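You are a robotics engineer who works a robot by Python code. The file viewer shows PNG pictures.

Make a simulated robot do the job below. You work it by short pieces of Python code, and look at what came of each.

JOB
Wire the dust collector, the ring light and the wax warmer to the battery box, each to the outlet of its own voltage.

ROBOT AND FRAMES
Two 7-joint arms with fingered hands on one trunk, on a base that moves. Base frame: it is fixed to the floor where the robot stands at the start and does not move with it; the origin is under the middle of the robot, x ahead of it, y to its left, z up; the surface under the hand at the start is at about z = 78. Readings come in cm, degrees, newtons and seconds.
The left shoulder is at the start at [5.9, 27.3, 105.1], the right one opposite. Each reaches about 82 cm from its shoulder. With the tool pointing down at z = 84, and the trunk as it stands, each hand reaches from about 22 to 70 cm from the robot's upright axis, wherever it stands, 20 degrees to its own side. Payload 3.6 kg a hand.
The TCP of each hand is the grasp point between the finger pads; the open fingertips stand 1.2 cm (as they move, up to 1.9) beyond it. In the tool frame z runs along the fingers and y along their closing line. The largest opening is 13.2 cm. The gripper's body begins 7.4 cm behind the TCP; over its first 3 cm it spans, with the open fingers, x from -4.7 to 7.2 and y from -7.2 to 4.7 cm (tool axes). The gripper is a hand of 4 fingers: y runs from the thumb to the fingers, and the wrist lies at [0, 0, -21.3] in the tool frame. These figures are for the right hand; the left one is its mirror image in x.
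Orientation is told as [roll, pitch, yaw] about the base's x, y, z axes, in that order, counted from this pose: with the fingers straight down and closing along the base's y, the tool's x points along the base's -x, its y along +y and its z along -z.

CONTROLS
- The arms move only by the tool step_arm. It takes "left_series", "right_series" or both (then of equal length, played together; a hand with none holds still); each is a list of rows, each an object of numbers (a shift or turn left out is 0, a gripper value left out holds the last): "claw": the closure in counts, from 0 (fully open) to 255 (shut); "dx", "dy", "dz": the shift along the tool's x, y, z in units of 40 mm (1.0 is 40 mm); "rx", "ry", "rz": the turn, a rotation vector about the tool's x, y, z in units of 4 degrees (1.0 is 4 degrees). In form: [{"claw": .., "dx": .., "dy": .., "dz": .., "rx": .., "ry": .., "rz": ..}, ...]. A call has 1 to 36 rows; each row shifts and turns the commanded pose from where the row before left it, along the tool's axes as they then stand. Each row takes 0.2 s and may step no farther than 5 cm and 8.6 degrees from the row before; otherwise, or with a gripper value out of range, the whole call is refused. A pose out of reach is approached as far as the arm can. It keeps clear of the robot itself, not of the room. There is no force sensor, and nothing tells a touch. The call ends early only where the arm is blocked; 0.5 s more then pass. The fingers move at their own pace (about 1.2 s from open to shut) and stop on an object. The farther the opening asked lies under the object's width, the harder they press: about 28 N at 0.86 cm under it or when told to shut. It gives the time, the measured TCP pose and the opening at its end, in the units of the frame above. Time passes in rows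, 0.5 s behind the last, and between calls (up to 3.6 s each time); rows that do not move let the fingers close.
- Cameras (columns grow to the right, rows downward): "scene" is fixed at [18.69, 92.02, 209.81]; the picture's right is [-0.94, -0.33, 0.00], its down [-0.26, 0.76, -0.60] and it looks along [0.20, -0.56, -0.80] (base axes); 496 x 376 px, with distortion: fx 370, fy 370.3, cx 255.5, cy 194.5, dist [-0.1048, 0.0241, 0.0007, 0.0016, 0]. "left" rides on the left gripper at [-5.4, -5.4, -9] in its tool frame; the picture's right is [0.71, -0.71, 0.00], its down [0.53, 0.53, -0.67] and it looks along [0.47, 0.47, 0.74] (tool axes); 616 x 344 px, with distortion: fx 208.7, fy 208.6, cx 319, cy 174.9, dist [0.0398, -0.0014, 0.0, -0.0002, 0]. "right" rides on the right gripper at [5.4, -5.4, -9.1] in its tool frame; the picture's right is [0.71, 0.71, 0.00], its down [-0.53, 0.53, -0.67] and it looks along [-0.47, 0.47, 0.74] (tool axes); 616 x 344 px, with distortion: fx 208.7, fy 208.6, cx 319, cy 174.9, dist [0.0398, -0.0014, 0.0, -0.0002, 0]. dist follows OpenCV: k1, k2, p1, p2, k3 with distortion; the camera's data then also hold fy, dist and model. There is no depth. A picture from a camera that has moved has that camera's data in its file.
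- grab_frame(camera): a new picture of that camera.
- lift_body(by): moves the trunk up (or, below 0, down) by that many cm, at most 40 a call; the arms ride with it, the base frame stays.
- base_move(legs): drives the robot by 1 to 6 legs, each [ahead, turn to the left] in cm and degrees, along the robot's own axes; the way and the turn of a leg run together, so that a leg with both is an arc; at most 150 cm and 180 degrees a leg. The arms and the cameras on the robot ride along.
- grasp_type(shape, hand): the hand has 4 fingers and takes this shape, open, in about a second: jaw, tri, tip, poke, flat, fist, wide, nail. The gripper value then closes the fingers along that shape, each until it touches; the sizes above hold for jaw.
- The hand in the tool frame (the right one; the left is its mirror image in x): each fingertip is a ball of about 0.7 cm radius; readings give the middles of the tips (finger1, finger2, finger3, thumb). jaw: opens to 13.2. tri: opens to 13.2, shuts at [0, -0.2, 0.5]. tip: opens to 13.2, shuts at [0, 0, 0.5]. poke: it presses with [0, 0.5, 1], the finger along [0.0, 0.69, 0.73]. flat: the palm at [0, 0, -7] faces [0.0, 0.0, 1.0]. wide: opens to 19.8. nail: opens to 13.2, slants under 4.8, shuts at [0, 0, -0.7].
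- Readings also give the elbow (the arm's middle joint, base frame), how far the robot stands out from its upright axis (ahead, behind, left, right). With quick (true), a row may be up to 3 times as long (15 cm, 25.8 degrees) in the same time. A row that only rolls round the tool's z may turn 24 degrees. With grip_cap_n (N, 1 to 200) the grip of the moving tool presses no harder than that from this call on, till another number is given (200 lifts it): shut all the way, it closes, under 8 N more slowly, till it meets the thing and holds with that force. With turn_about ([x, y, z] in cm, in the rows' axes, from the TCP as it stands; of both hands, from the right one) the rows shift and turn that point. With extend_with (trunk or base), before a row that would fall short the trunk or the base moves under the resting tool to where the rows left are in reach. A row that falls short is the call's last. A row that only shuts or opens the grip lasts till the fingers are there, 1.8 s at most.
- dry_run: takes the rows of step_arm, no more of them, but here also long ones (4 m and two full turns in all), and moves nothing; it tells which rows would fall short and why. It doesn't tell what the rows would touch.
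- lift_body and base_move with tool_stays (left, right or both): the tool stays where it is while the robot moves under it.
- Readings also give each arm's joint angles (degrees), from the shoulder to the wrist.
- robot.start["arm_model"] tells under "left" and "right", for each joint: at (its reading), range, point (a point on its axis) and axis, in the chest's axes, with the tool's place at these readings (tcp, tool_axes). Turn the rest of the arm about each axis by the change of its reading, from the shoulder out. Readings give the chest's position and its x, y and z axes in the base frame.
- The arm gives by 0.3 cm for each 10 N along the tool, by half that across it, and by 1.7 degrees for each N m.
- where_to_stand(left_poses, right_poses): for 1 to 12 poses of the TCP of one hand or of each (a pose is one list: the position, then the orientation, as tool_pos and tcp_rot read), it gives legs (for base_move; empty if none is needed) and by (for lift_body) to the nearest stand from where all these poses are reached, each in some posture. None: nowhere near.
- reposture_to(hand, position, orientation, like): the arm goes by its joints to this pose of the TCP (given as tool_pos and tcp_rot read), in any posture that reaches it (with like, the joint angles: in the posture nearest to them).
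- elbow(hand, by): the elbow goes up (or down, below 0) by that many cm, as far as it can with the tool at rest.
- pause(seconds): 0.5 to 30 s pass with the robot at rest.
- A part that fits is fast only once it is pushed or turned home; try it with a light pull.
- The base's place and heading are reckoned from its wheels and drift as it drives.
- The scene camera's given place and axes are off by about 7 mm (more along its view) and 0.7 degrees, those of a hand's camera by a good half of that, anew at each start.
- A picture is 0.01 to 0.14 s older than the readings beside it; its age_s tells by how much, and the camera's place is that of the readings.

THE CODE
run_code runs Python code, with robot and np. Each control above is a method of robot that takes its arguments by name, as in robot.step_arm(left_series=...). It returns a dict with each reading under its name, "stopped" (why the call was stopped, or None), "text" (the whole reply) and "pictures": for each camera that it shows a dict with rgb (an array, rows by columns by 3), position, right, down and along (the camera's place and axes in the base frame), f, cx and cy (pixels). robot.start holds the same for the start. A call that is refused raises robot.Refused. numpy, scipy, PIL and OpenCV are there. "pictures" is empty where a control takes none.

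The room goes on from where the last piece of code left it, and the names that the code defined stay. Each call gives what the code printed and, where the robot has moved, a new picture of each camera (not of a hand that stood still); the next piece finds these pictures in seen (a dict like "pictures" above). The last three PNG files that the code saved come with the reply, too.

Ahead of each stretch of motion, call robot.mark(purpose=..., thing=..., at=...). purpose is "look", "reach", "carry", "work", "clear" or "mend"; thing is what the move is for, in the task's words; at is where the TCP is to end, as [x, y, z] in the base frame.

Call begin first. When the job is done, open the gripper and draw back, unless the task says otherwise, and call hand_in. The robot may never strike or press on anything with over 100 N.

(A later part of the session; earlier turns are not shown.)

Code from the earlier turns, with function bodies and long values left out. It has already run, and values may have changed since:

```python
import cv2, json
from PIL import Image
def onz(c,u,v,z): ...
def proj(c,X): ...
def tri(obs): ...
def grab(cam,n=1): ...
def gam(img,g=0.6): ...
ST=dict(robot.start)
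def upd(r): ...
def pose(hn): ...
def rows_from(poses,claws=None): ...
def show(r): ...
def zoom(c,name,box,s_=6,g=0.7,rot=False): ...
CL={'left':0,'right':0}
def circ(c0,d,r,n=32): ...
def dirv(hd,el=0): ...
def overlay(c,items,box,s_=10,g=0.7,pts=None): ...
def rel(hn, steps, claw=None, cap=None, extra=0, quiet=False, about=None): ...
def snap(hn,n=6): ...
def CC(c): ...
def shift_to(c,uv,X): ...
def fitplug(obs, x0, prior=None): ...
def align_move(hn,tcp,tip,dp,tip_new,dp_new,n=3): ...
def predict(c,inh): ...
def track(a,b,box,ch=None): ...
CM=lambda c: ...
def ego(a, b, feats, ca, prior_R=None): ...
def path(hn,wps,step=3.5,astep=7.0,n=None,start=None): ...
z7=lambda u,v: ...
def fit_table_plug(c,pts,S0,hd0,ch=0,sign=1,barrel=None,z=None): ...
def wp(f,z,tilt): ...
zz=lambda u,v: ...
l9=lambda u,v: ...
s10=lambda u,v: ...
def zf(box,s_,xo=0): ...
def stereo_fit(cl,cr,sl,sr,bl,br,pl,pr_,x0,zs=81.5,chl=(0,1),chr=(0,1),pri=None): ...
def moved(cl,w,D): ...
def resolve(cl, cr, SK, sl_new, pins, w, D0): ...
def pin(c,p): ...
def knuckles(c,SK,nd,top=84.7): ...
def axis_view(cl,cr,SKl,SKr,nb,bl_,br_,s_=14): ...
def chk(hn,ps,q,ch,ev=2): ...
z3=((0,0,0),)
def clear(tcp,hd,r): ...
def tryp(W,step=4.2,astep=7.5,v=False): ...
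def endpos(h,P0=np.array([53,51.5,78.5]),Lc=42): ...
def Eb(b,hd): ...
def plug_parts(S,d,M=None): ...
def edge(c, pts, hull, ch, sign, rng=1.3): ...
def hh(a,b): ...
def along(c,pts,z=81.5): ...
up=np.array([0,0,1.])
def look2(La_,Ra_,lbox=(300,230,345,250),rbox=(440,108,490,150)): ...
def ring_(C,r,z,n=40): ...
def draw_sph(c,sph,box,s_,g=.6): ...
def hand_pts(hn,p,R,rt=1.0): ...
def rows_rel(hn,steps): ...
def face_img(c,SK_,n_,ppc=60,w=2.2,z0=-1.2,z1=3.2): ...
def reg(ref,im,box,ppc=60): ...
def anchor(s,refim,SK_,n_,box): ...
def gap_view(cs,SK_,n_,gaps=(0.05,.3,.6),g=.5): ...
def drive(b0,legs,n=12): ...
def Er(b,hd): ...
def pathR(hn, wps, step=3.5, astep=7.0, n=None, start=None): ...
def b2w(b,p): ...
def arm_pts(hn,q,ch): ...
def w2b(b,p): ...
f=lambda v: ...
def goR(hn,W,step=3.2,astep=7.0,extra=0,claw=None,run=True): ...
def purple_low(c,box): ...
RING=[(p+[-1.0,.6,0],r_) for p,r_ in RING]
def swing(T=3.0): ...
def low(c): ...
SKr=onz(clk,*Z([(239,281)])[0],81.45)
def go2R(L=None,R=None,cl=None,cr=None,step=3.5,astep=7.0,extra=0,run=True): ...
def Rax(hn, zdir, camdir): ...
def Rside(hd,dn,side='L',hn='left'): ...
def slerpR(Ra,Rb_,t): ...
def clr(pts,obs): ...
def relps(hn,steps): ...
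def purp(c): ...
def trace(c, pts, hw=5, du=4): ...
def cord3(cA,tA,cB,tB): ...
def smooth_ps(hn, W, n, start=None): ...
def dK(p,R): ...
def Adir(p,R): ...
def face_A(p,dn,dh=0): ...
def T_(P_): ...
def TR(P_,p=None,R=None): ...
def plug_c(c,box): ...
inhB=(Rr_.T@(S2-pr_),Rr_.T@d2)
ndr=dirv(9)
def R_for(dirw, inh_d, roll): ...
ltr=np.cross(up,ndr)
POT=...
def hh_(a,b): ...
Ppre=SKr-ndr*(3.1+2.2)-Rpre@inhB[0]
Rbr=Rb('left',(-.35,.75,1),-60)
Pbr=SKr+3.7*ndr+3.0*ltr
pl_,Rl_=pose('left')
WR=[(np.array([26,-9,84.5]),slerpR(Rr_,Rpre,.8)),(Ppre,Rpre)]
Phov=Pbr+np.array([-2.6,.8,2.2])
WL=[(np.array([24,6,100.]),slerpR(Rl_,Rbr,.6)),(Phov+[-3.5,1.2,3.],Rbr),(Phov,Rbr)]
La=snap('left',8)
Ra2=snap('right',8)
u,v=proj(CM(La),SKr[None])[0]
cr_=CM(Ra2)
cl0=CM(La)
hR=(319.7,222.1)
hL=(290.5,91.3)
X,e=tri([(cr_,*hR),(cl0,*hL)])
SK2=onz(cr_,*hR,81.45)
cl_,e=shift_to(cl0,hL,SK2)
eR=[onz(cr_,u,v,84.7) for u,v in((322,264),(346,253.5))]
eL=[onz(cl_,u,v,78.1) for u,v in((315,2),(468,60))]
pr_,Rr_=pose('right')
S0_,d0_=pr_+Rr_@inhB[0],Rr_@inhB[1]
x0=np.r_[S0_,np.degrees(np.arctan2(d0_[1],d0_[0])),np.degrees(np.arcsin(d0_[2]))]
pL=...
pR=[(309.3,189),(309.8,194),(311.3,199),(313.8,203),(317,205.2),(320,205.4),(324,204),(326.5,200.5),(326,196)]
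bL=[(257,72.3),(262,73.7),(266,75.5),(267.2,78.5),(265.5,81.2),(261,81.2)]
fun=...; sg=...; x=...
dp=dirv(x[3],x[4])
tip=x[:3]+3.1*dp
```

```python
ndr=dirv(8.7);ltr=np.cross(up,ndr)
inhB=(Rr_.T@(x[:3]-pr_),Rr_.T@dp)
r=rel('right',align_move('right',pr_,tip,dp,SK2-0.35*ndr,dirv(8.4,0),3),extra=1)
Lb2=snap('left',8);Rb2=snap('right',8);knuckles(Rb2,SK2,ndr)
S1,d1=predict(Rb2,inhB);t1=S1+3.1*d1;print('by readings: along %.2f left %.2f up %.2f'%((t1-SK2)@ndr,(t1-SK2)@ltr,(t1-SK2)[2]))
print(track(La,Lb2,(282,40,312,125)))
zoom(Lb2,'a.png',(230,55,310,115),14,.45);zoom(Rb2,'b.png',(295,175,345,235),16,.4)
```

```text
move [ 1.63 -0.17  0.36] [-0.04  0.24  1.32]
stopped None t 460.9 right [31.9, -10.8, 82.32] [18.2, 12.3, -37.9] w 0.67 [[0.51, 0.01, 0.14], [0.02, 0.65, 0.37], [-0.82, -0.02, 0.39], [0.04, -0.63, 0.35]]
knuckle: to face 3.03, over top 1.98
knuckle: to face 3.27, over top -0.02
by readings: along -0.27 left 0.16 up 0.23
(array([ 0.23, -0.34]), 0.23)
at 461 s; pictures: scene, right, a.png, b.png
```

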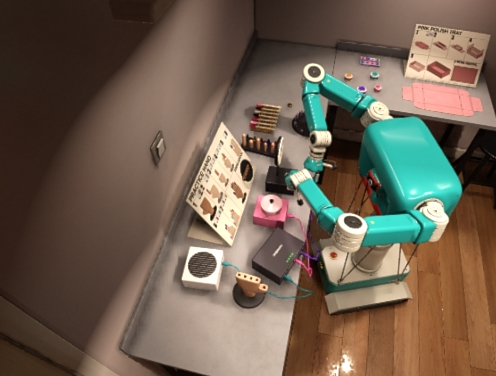

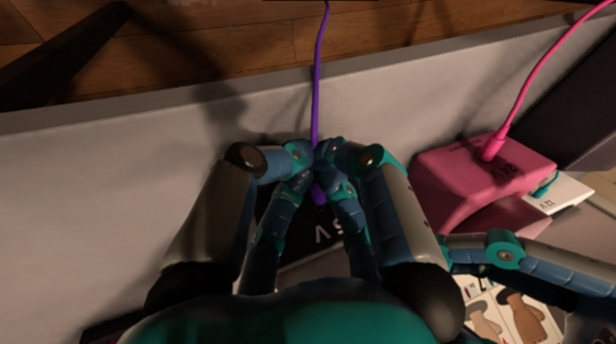

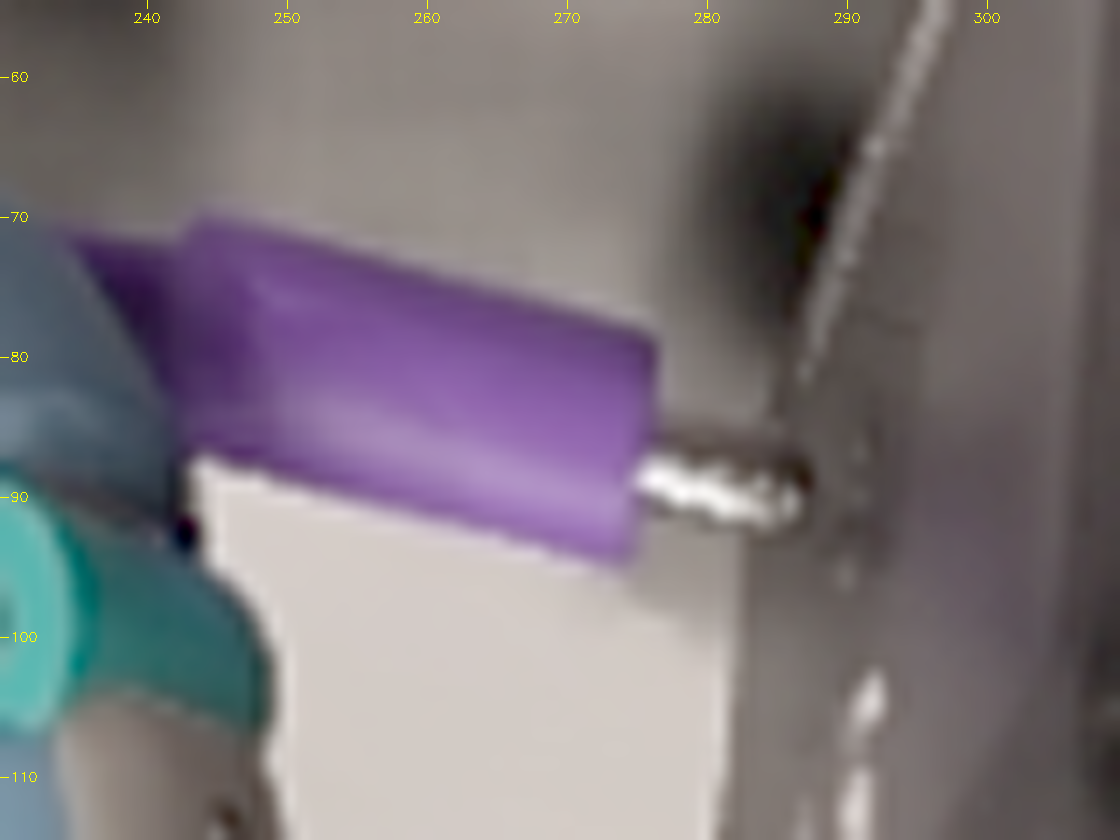

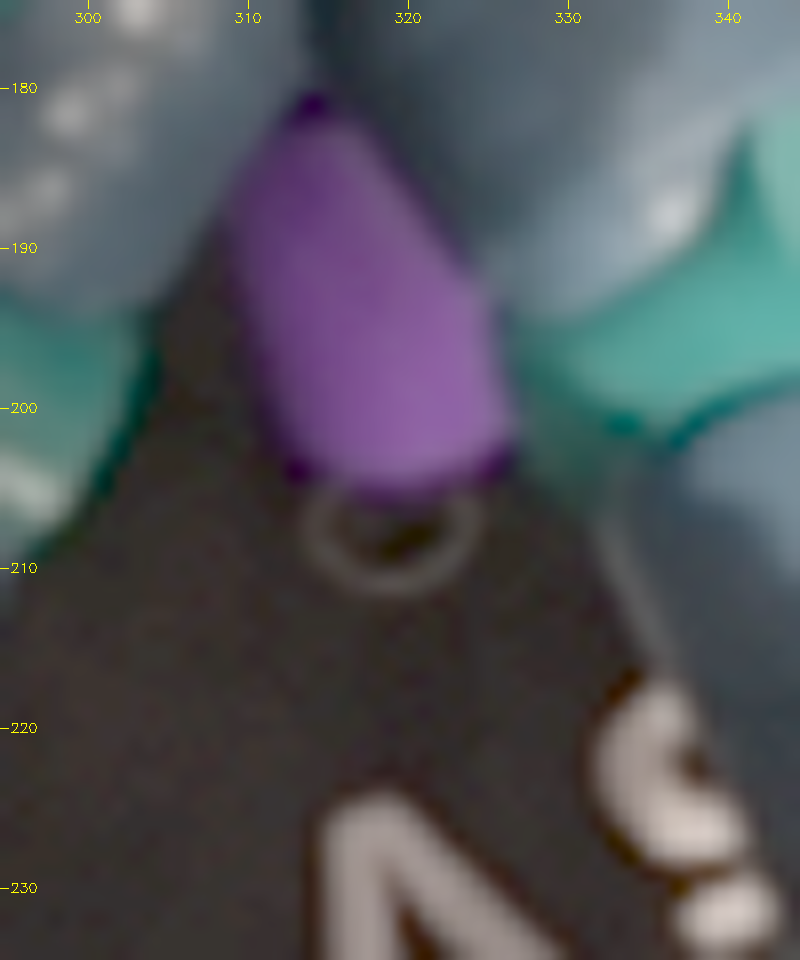

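```python
cr2,e1=shift_to(CM(Rb2),(319.1,207.1),SK2);cl2,e2=shift_to(CM(Lb2),(290.6,91.0),SK2);print(e1,e2)
pL=[(247,70.5),(254,72.5),(262,74.6),(270,76.9),(274.5,78.2),(276.4,81),(275,93),(272,94.6),(265,92.8),(257,90.7),(249,88.6)]
pR=[(309.3,189),(309.8,194),(311.3,199),(317,205.2),(320,205.4),(324,204),(326.5,200.5)]
bL=[(279,84.4),(283,85.4),(286.5,86.7),(287.7,89.3),(286,92),(282,91.9)]
x=np.r_[S1,8.4,0]
for it in range(3):
    pr=plug_parts(x[:3],dirv(x[3],x[4]))
    a=edge(Lb2,pL,proj(cl2,pr[0]),(0,-1,1),-1) if it else np.array(pL);b=edge(Rb2,pR,proj(cr2,pr[0]),(0,-1,1),-1) if it else np.array(pR)
    x,sg,fun=fitplug([(cl2,0,a,.3),(cr2,0,b,.3),(cl2,2,bL,.5)],x,prior=(np.r_[S1,8.4,0],np.array([1,1,1,1.5,1.5])))
print(np.round(x,2),np.round(sg,2),np.round(fun,1))
dp=dirv(x[3],x[4]);tip=x[:3]+3.1*dp;print('tip rel socket: along %.2f left %.2f up %.2f'%((tip-SK2)@ndr,(tip-SK2)@ltr,(tip-SK2)[2]))
Image.fromarray(overlay(cl2,[(x[:3],dp)],(230,55,310,115),13,.45,[SK2,SK2-ndr*.3,SK2-ndr*1.2,circ(SK2,ndr,.42)])).save('a.png')
Image.fromarray(overlay(cr2,[(x[:3],dp)],(295,170,345,225),15,.4,[SK2,circ(SK2,ndr,.42)])).save('b.png')
```

```text
[ 0.03 -0.17 -0.04] [ 0.13  0.07 -0.05]
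[ 34.04 -10.25  81.43  10.35   1.5 ] [0.02 0.05 0.03 1.72 1.07] [ 1.   1.7  0.5  1.4  0.6 -2.2  0.   1.3  1.2  2.1  0.7  1.1 -0.6 -2.4  0.8  2.2 -0.5 -1.5 -0.9 -0.8  0.6  1.2 -0.1 -1.3 -0.  -0.1 -0.3  1.3  1. ]
tip rel socket: along -0.30 left 0.12 up 0.06
at 461 s; pictures: a.png, b.png
```

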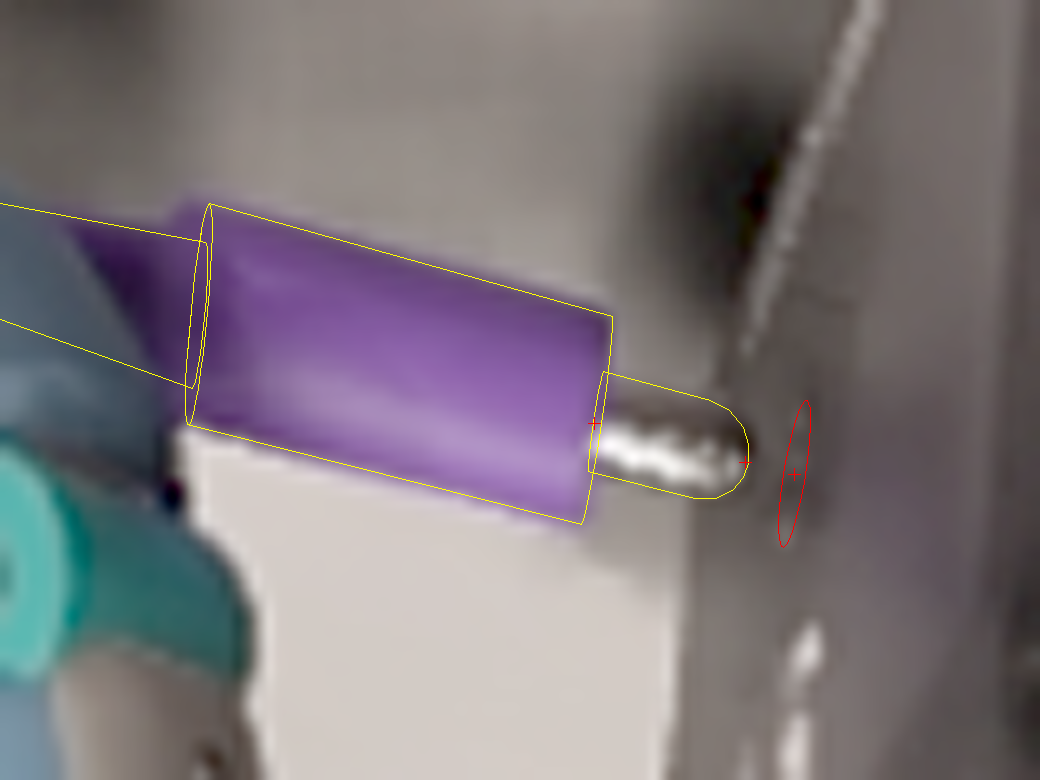

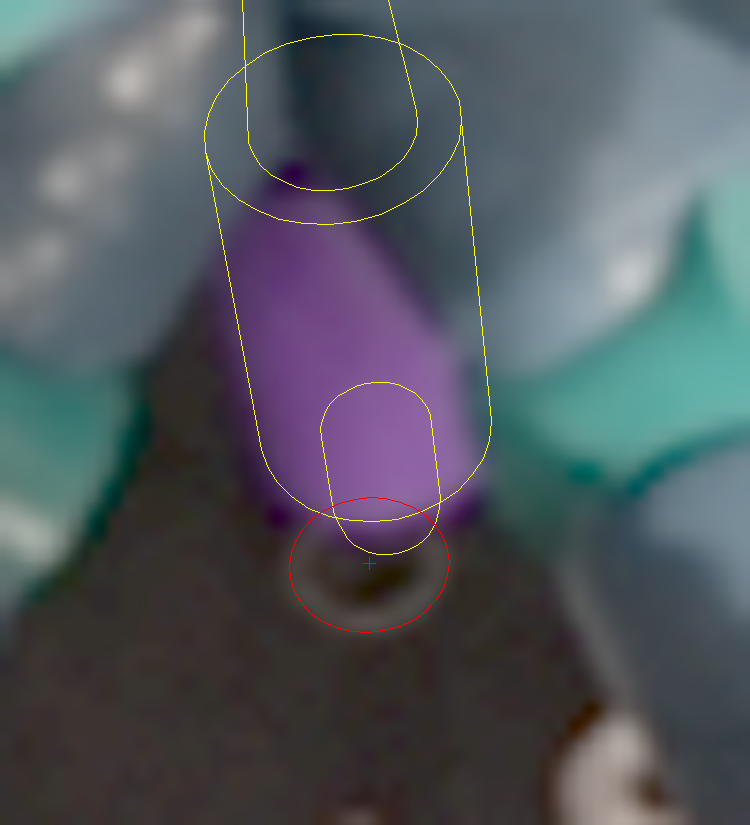

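```python
robot.mark(purpose='work',thing="ring light lead: plug into the ring light",at=[32.5,-10.8,82.3])
r=rel('right',[(0.2*ndr-0.11*ltr-0.04*up,),(0.25*ndr,),(0.2*ndr,)],extra=1)
Lc2=snap('left',8);Rc2=snap('right',8)
print(track(Lb2,Lc2,(292,30,315,125)),track(Lb2,Lc2,(256,70,280,98),ch=(0,-1,1)))
zoom(Lc2,'a.png',(230,55,310,115),14,.45);zoom(Rc2,'b.png',(295,175,345,235),16,.4)
```

```text
stopped None t 462.0 right [32.48, -10.94, 82.16] [18.3, 12.1, -37.7] w 0.67 [[0.51, 0.01, 0.14], [0.02, 0.65, 0.37], [-0.82, -0.02, 0.39], [0.04, -0.63, 0.35]]
(array([-0.77,  0.89]), 0.03) (array([6.  , 2.33]), 0.01)
at 462 s; pictures: scene, right, a.png, b.png
```

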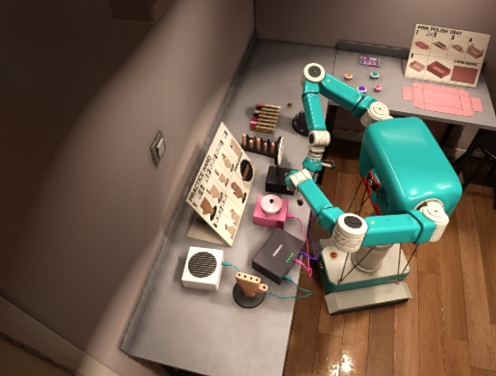

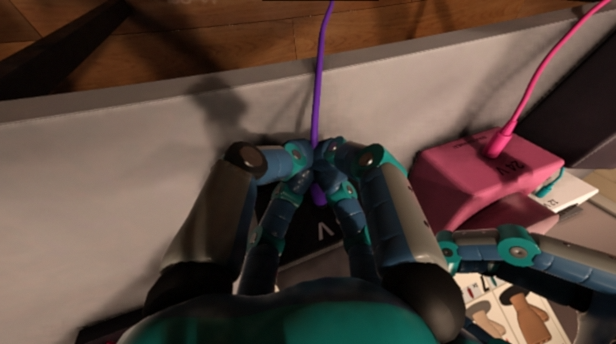

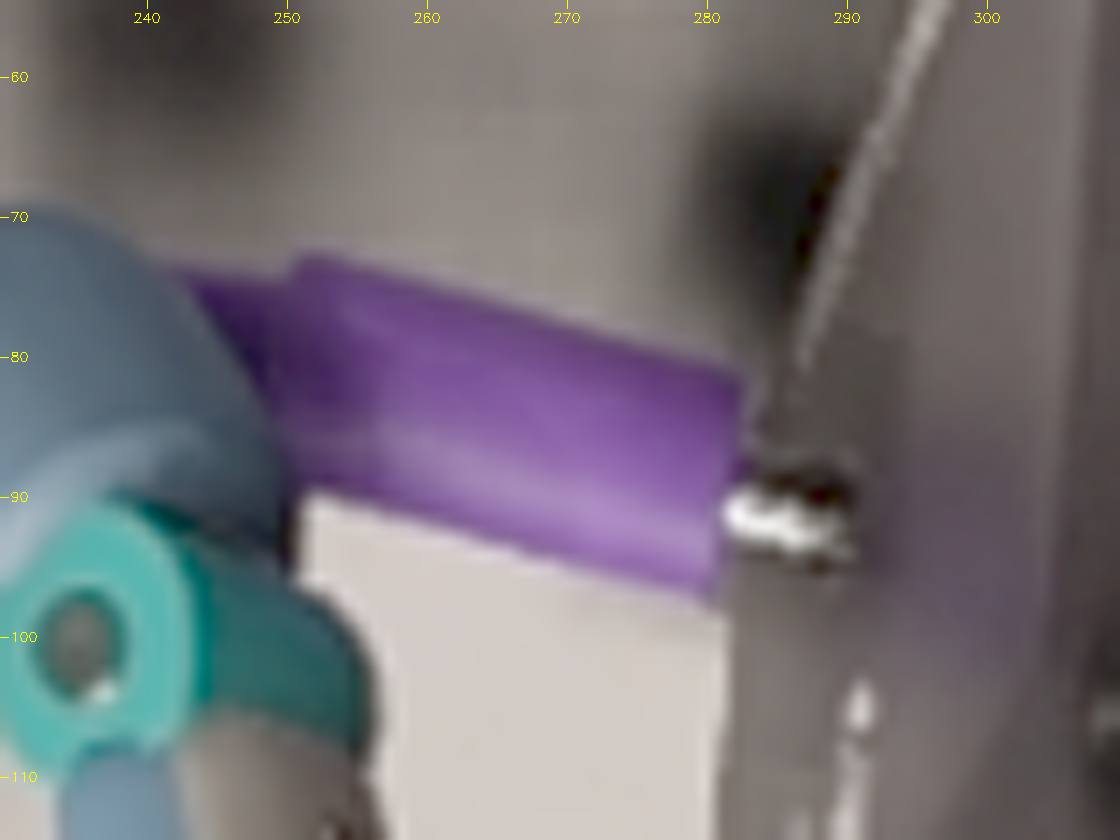

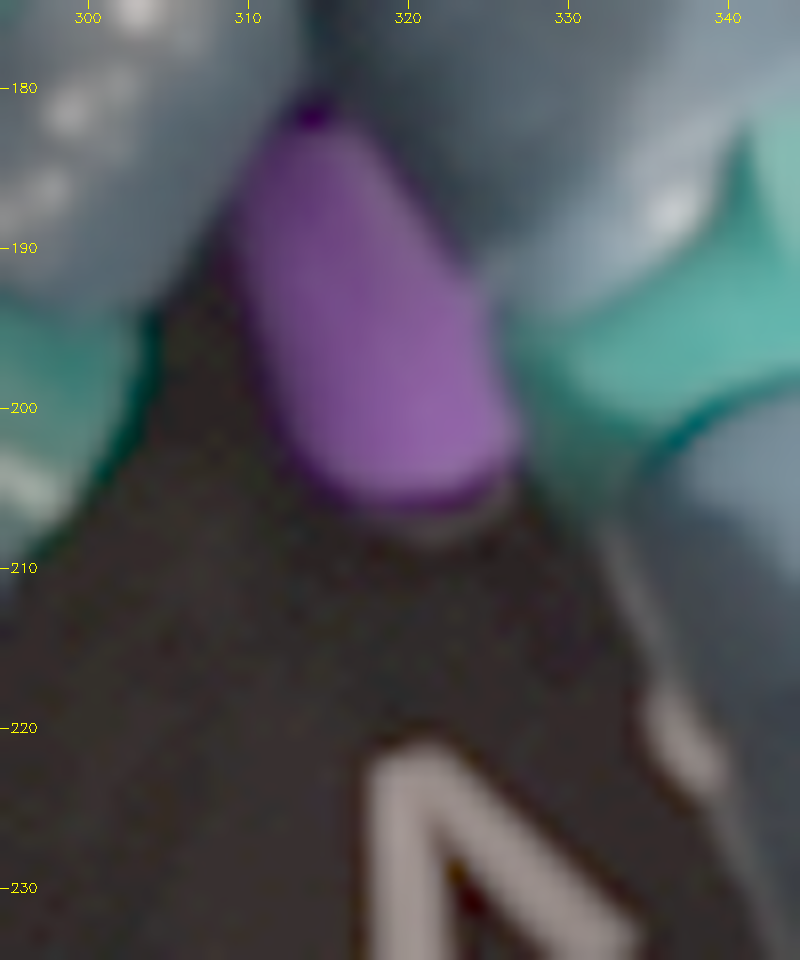

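```python
pl_,Rl_=pose('left');Pbr=SK2+3.6*ndr+2.8*ltr;Pbr[2]=86.2
a=hand_pts('left',Pbr,Rl_,rt=1.1)
for p,r_ in a[:20]:
    if p[2]-r_<85.8: print(np.round(p,2),r_,'low %.2f'%(p[2]-r_),'to left edge %.2f'%(4.65-(p-SK2)@ltr),'behind face %.2f'%((p-SK2)@ndr))
pr_,Rr_=pose('right');print(hh_(a,RING),hh_(a,POT),hh_(a,hand_pts('right',pr_+ndr*.9,Rr_)))
print('ring seen at',np.round(proj(CM(Lc2),np.array([p for p,r_ in RING if p[2]>94 and p[1]<-9])[::4])))
im=cv2.resize(gam(Lc2['rgb'],.5),None,fx=2,fy=2,interpolation=cv2.INTER_CUBIC)
for u,v in proj(CM(Lc2),np.array([p for p,r_ in RING])):
    if abs(u)<2000 and abs(v)<2000: cv2.circle(im,(int(2*u),int(2*v)),2,(255,255,0),-1)
Image.fromarray(im).save('a.png')
```

```text
[41.64 -6.81 86.34] 0.7 low 85.64 to left edge 2.38 behind face 4.63
[40.28 -7.56 86.43] 0.7 low 85.73 to left edge 2.92 behind face 3.18
[39.65 -6.54 85.44] 0.7 low 84.74 to left edge 1.81 behind face 2.71
[38.12 -5.57 86.  ] 0.9 low 85.10 to left edge 0.62 behind face 1.34
[41.01 -5.79 85.35] 0.7 low 84.65 to left edge 1.27 behind face 4.16
[41.06 -3.95 85.8 ] 0.9 low 84.90 to left edge -0.54 behind face 4.49
[40.97 -1.46 86.76] 1.1 low 85.66 to left edge -3.01 behind face 4.78
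2.046316328527441 2.9232249211740244 2.323768840958923
ring seen at [[361. 430.]
 [341. 361.]
 [337. 308.]
 [347. 274.]
 [373. 423.]
 [351. 357.]
 [347. 306.]
 [357. 273.]]
at 462 s; pictures: a.png
```

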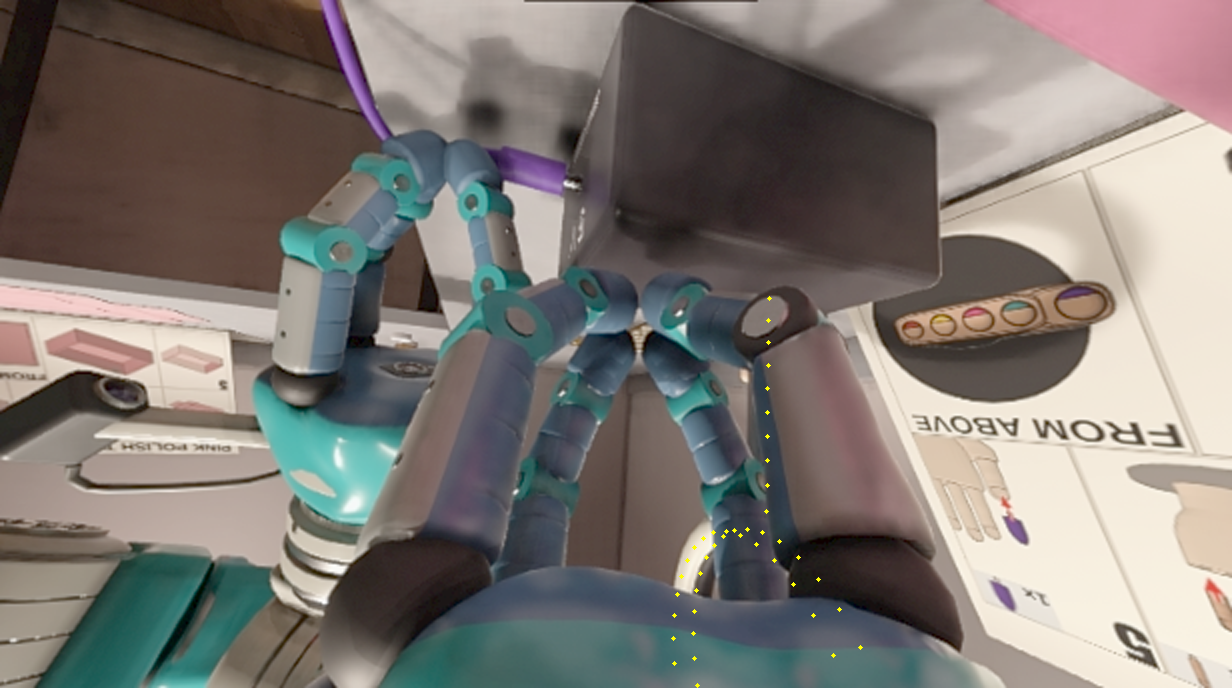

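```python
robot.mark(purpose='work',thing="ring light (steady it)",at=[40.5,-6.4,86.1])
D=np.r_[Pbr[:2],87.2]-pl_
r=rel('left',[(D*.4,),(D*.4,),(D*.2+[0,0,-.2],),((0,0,-.5),),((0,0,-.35),),((0,0,-.15),)])
Ld2=snap('left',6);Rd2=snap('right',6);show(ST)
u,v=proj(CM(Ld2),SK2[None])[0];print(u,v);bx=(int(u)-65,int(v)-38,int(u)+25,int(v)+25);zoom(Ld2,'a.png',bx,13,.45)
print(track(Rc2,Rd2,(312,215,338,245)))
```

```text
stopped None t 463.8 left [40.73, -6.62, 86.49] [32.7, 24.2, 172.3] w 0.79 [[-0.93, -0.01, 0.4], [0.03, 1.09, 0.63], [0.95, -0.01, 0.53], [0.08, -0.75, 0.43]]
stopped None t 463.8
left [40.73, -6.62, 86.49] [32.7, 24.2, 172.3] w 0.79 q [101.5, 24.9, -86.9, 81.6, 117.8, -41.2, -67.7] el [13.48, 24.53, 108.21]
right [32.51, -10.94, 82.18] [18.3, 12.1, -37.7] w 0.6 q [101.3, 65.6, -97.0, 137.2, 75.4, -50.9, 76.8] el [42.04, -43.71, 112.93]
255.9679104945616 91.6124550422454
(array([-0.03, -0.39]), 0.0)
at 464 s; pictures: scene, left, a.png
```

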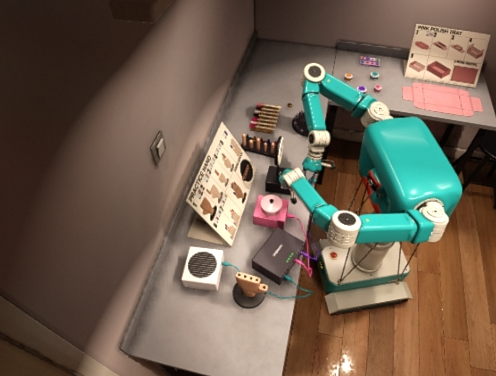

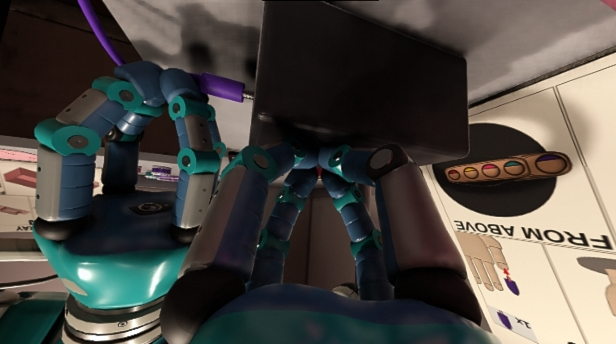

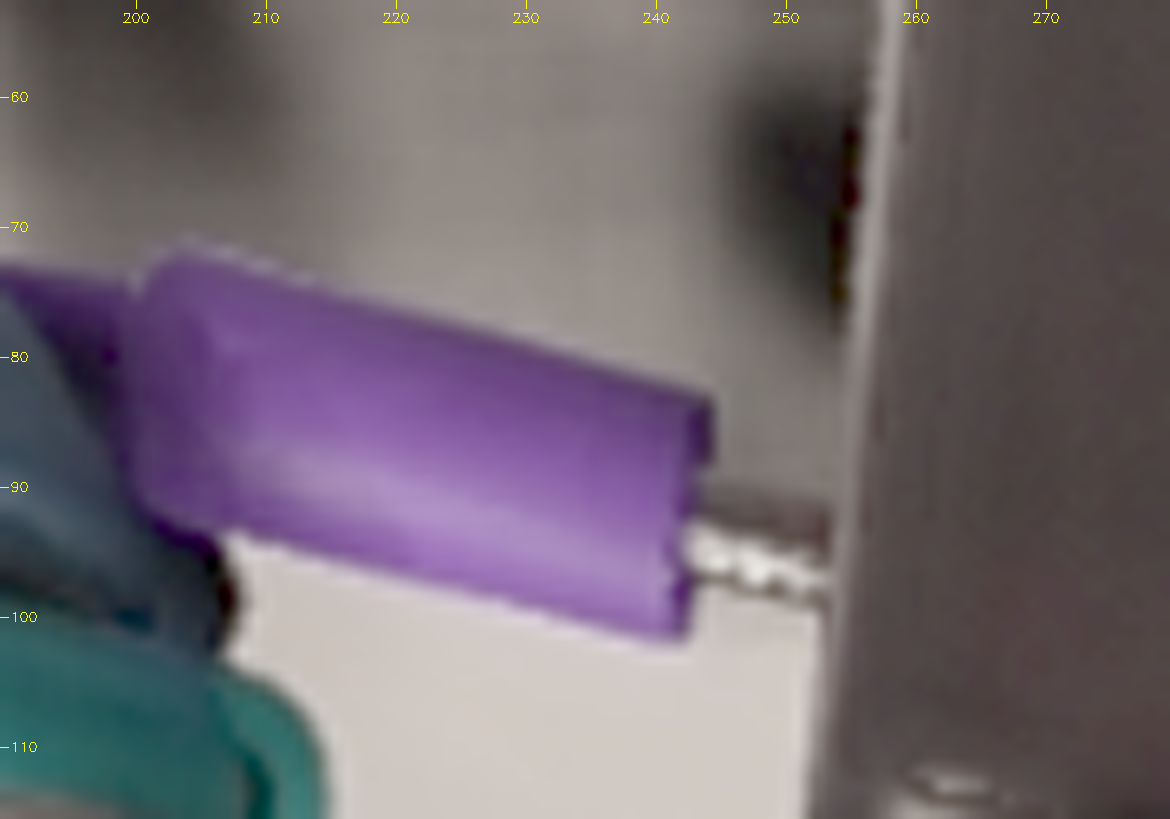

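```python
robot.mark(purpose='work',thing="ring light lead: push the plug home in the ring light",at=[33.2,-10.8,82.2])
r=rel('right',[(0.35*ndr+.04*ltr,),(0.35*ndr+.03*ltr,),(0.25*ndr,)])
Le2=snap('left',6);Re2=snap('right',6);show(ST);knuckles(Re2,SK2,ndr)
zoom(Le2,'a.png',bx,13,.45);zoom(Re2,'b.png',(295,175,345,235),16,.4)
```

```text
stopped None t 464.9 right [32.81, -10.84, 82.12] [18.0, 12.6, -37.6] w 0.54 [[0.5, 0.02, 0.33], [0.02, 0.65, 0.37], [-0.88, 0.07, 0.52], [0.04, -0.63, 0.35]]
stopped None t 464.9
left [40.62, -6.53, 86.54] [32.8, 24.5, 172.3] w 0.77 q [101.6, 24.9, -86.8, 81.6, 117.7, -41.1, -67.7] el [13.48, 24.53, 108.21]
right [32.81, -10.84, 82.12] [18.0, 12.6, -37.6] w 0.54 q [101.0, 65.8, -97.0, 135.9, 76.9, -50.2, 74.5] el [42.06, -44.05, 112.68]
knuckle: to face 2.06, over top 1.69
knuckle: to face 2.29, over top -0.30
at 465 s; pictures: scene, right, a.png, b.png
```

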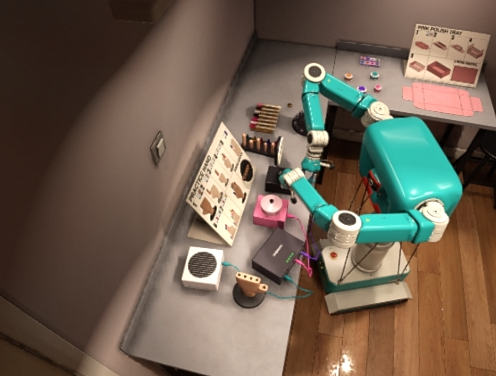

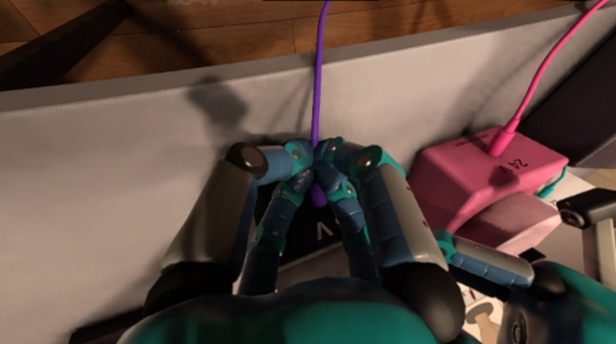

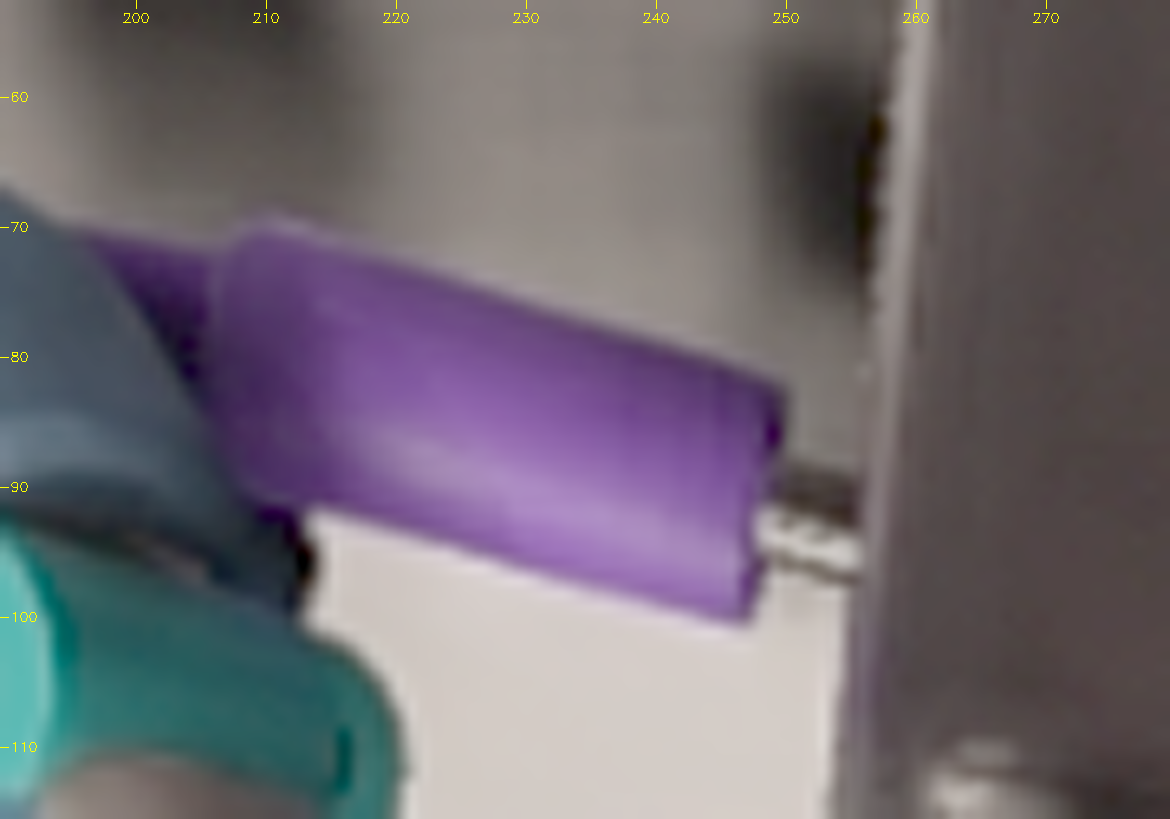

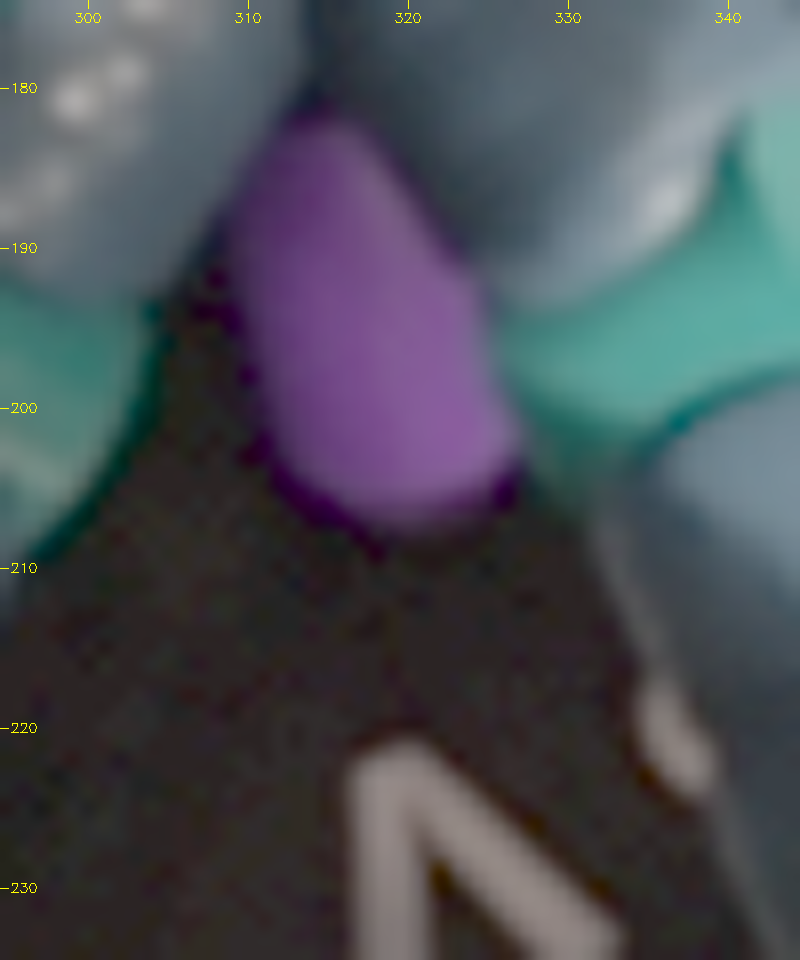

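```python
r=rel('right',[(0.3*ndr+.04*up,),(0.25*ndr+.04*up,),(0.15*ndr,)])
Lf2=snap('left',6);Rf2=snap('right',6);show(ST);knuckles(Rf2,SK2,ndr)
zoom(Lf2,'a.png',bx,13,.45);zoom(Rf2,'b.png',(295,175,345,235),16,.4)
```

```text
stopped None t 466.2 right [33.49, -10.72, 82.21] [17.9, 12.7, -37.6] w 0.53 [[0.5, 0.02, 0.33], [0.02, 0.65, 0.37], [-0.88, 0.07, 0.52], [0.04, -0.63, 0.35]]
stopped None t 466.2
left [40.66, -6.55, 86.74] [32.9, 24.7, 172.4] w 0.69 q [101.6, 24.9, -86.7, 81.6, 117.7, -41.0, -67.7] el [13.48, 24.53, 108.21]
right [33.49, -10.72, 82.21] [17.9, 12.7, -37.6] w 0.53 q [101.0, 66.0, -97.0, 134.8, 78.1, -50.0, 72.7] el [42.21, -43.98, 112.79]
knuckle: to face 1.48, over top 1.84
knuckle: to face 1.71, over top -0.16
at 466 s; pictures: scene, right, a.png, b.png
```

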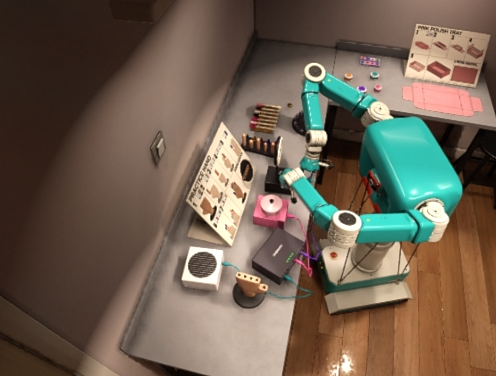

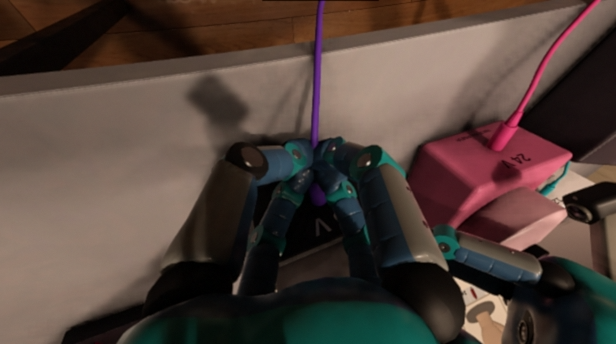

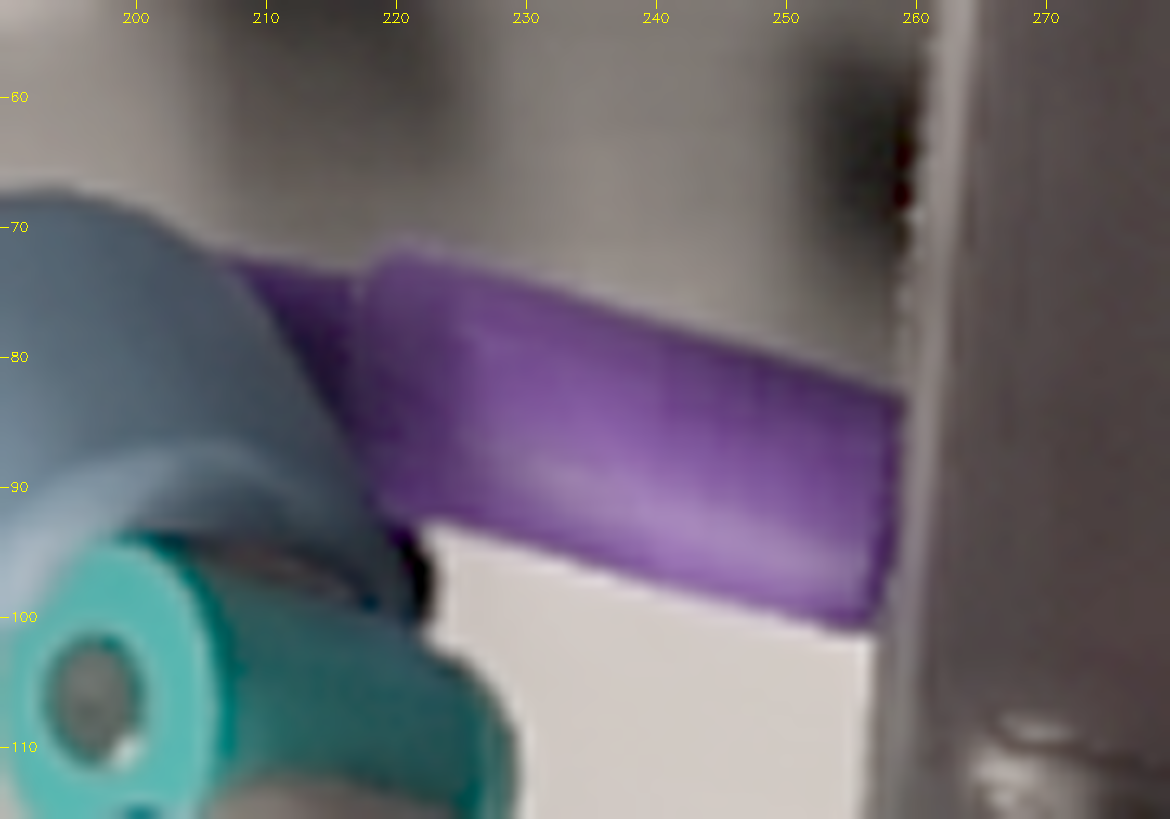

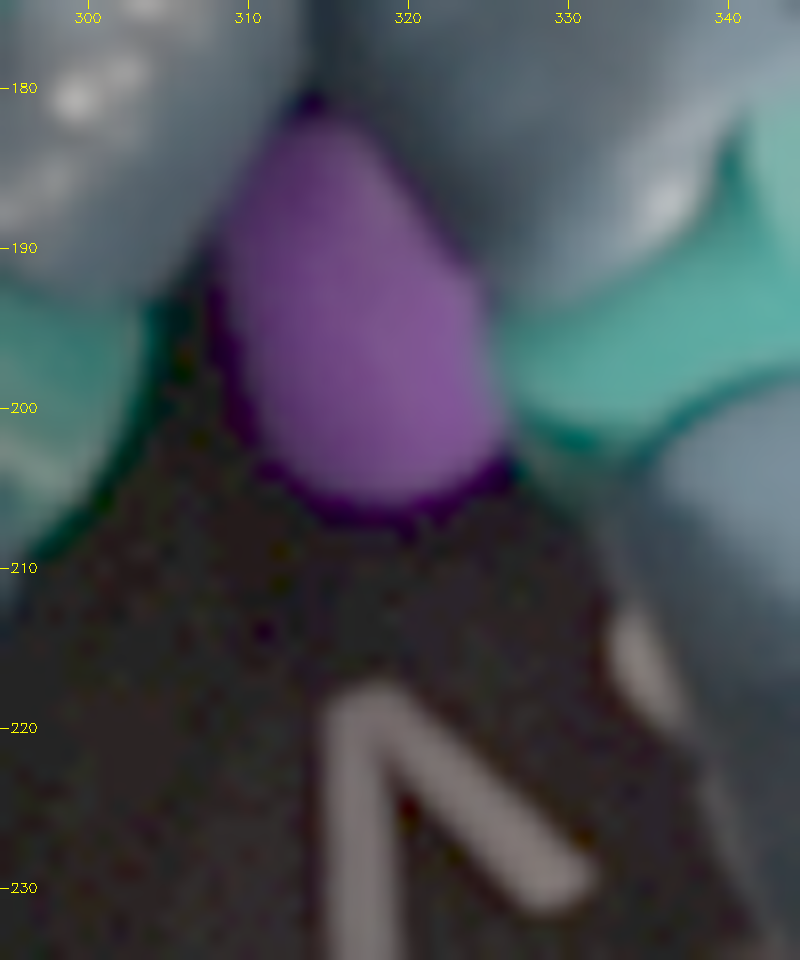

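```python
r=rel('right',[(0.15*ndr,),z3]);Lg2=snap('left',4)
robot.mark(purpose='work',thing="ring light lead: light pull on the ring light's plug",at=[33.3,-10.7,82.2])
r=rel('right',[(-0.5*ndr,),(-0.4*ndr,),(-0.25*ndr,)],extra=1)
Lh2=snap('left',6);Rh2=snap('right',6);show(ST)
zoom(Lg2,'a.png',bx,10,.45);zoom(Lh2,'b.png',bx,10,.45)
print(track(Lf2,Lg2,(255,40,275,70)),track(Lf2,Lg2,(215,68,245,100),ch=(0,-1,1)))
print(track(Lf2,Lh2,(255,40,275,70)),track(Lf2,Lh2,(215,68,245,100),ch=(0,-1,1)))
```

```text
stopped None t 469.0 right [33.63, -10.7, 82.39] [17.8, 12.7, -37.6] w 0.54 [[0.5, 0.02, 0.33], [0.02, 0.65, 0.37], [-0.88, 0.07, 0.52], [0.04, -0.63, 0.35]]
stopped None t 470.3 right [33.45, -10.54, 82.41] [18.7, 12.1, -38.0] w 0.47 [[0.5, 0.02, 0.33], [0.02, 0.65, 0.37], [-0.88, 0.07, 0.52], [0.04, -0.63, 0.35]]
stopped None t 470.3
left [40.79, -6.48, 86.55] [32.7, 24.6, 172.3] w 0.76 q [101.3, 24.8, -86.9, 81.5, 117.6, -40.9, -67.8] el [13.02, 24.42, 108.76]
right [33.45, -10.54, 82.41] [18.7, 12.1, -38.0] w 0.47 q [101.4, 65.3, -97.9, 135.6, 75.5, -50.1, 75.6] el [42.27, -43.87, 113.33]
(array([0.68, 0.18]), 0.02) (array([1.27, 1.45]), 0.01)
(array([0.22, 1.09]), 0.04) (array([-1.92,  1.55]), 0.01)
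at 470 s; pictures: scene, a.png, b.png
```

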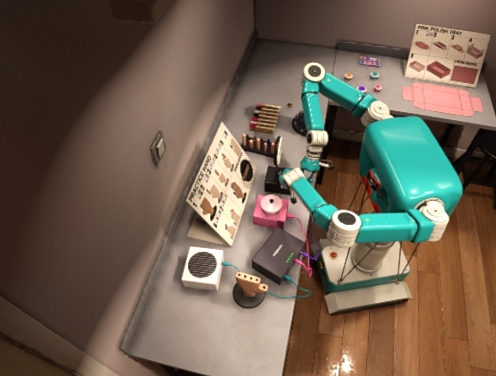

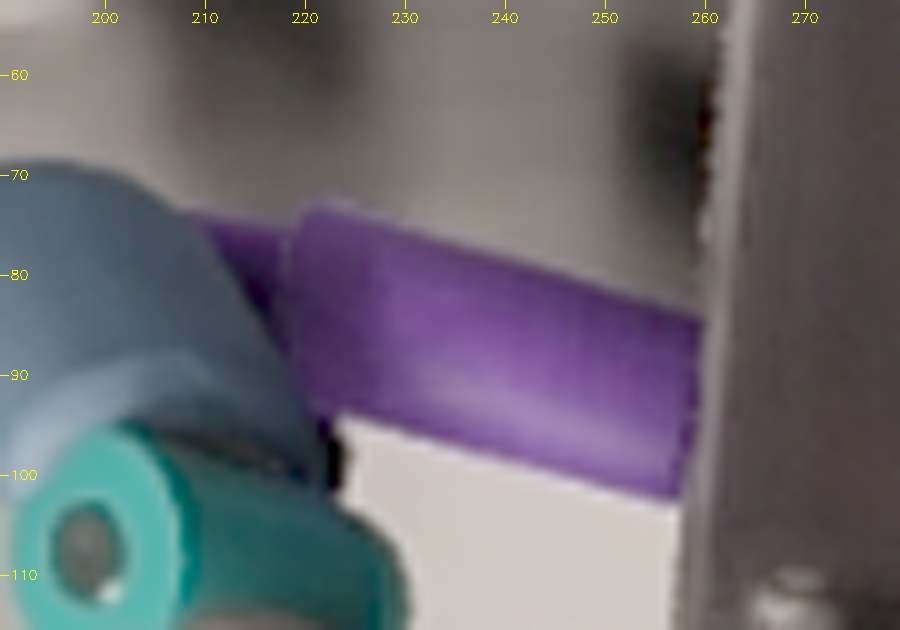

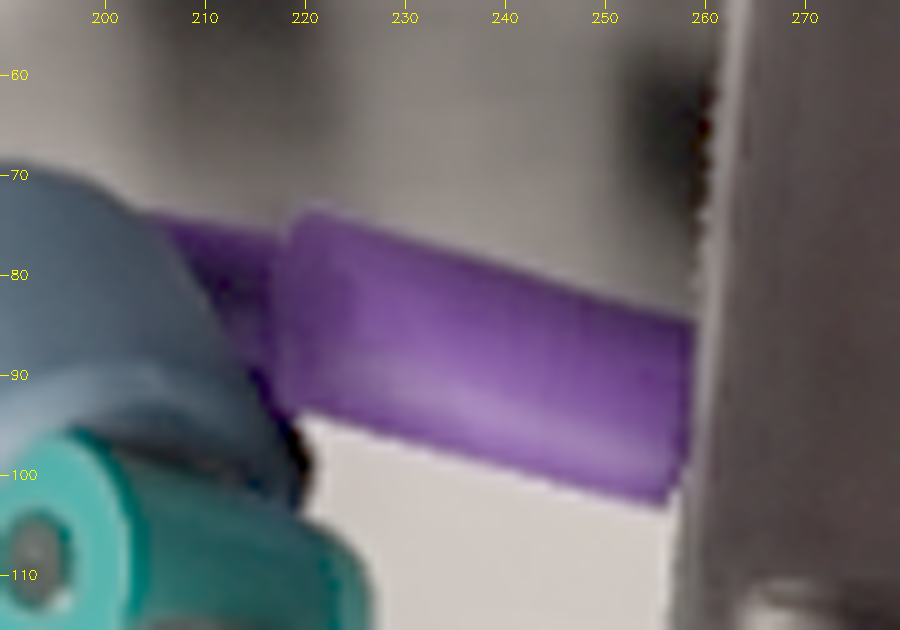

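```python
pr_,Rr_=pose('right');pl_,Rl_=pose('left');ax=-Rr_[:,2];axl=-Rl_[:,2]
robot.mark(purpose='clear',thing='ring light and its plug',at=[round(float(v),1) for v in pr_-.9*ndr+3.1*ax])
pr=relps('right',[(0.2*ndr,),(0*ndr,),(-0.1*ndr,),(-0.3*ndr+0.9*ax,),(-0.6*ndr+2.2*ax,)])
pl=relps('left',[((0,0,0),),((0,0,0),),((0,0,.4),),((-.2,.1,.7),),((-1.6,.7,1.2),)])
CL['right']=205
r=upd(robot.step_arm(right_series=rows_from(pr,[None,235,215,207,207,205]),left_series=rows_from(pl,None)));show(r)
Rm=snap('right');Lm=snap('left');Sn=grab('scene',8)
Image.fromarray(np.vstack([cv2.resize(gam(c['rgb'],.55),None,fx=2,fy=2,interpolation=cv2.INTER_CUBIC) for c in (Rm,Lm)])).save('a.png')
u,v=proj(CM(Lm),SK2[None])[0];zoom(Lm,'b.png',(int(u)-65,int(v)-38,int(u)+25,int(v)+25),12,.45)
zoom(Sn,'c.png',(225,205,335,315),9,.7)
```

```text
stopped None t 472.3
left [38.88, -5.86, 88.1] [32.6, 23.9, 172.2] w 0.69 q [102.8, 28.8, -86.7, 87.7, 116.8, -41.0, -64.3] el [12.22, 25.9, 109.81]
right [32.3, -11.92, 85.09] [18.4, 12.3, -37.9] w 2.58 q [104.6, 69.3, -95.7, 139.3, 81.0, -51.8, 74.2] el [41.21, -45.3, 114.64]
at 472 s; pictures: scene, right, left, a.png, b.png, c.png
```

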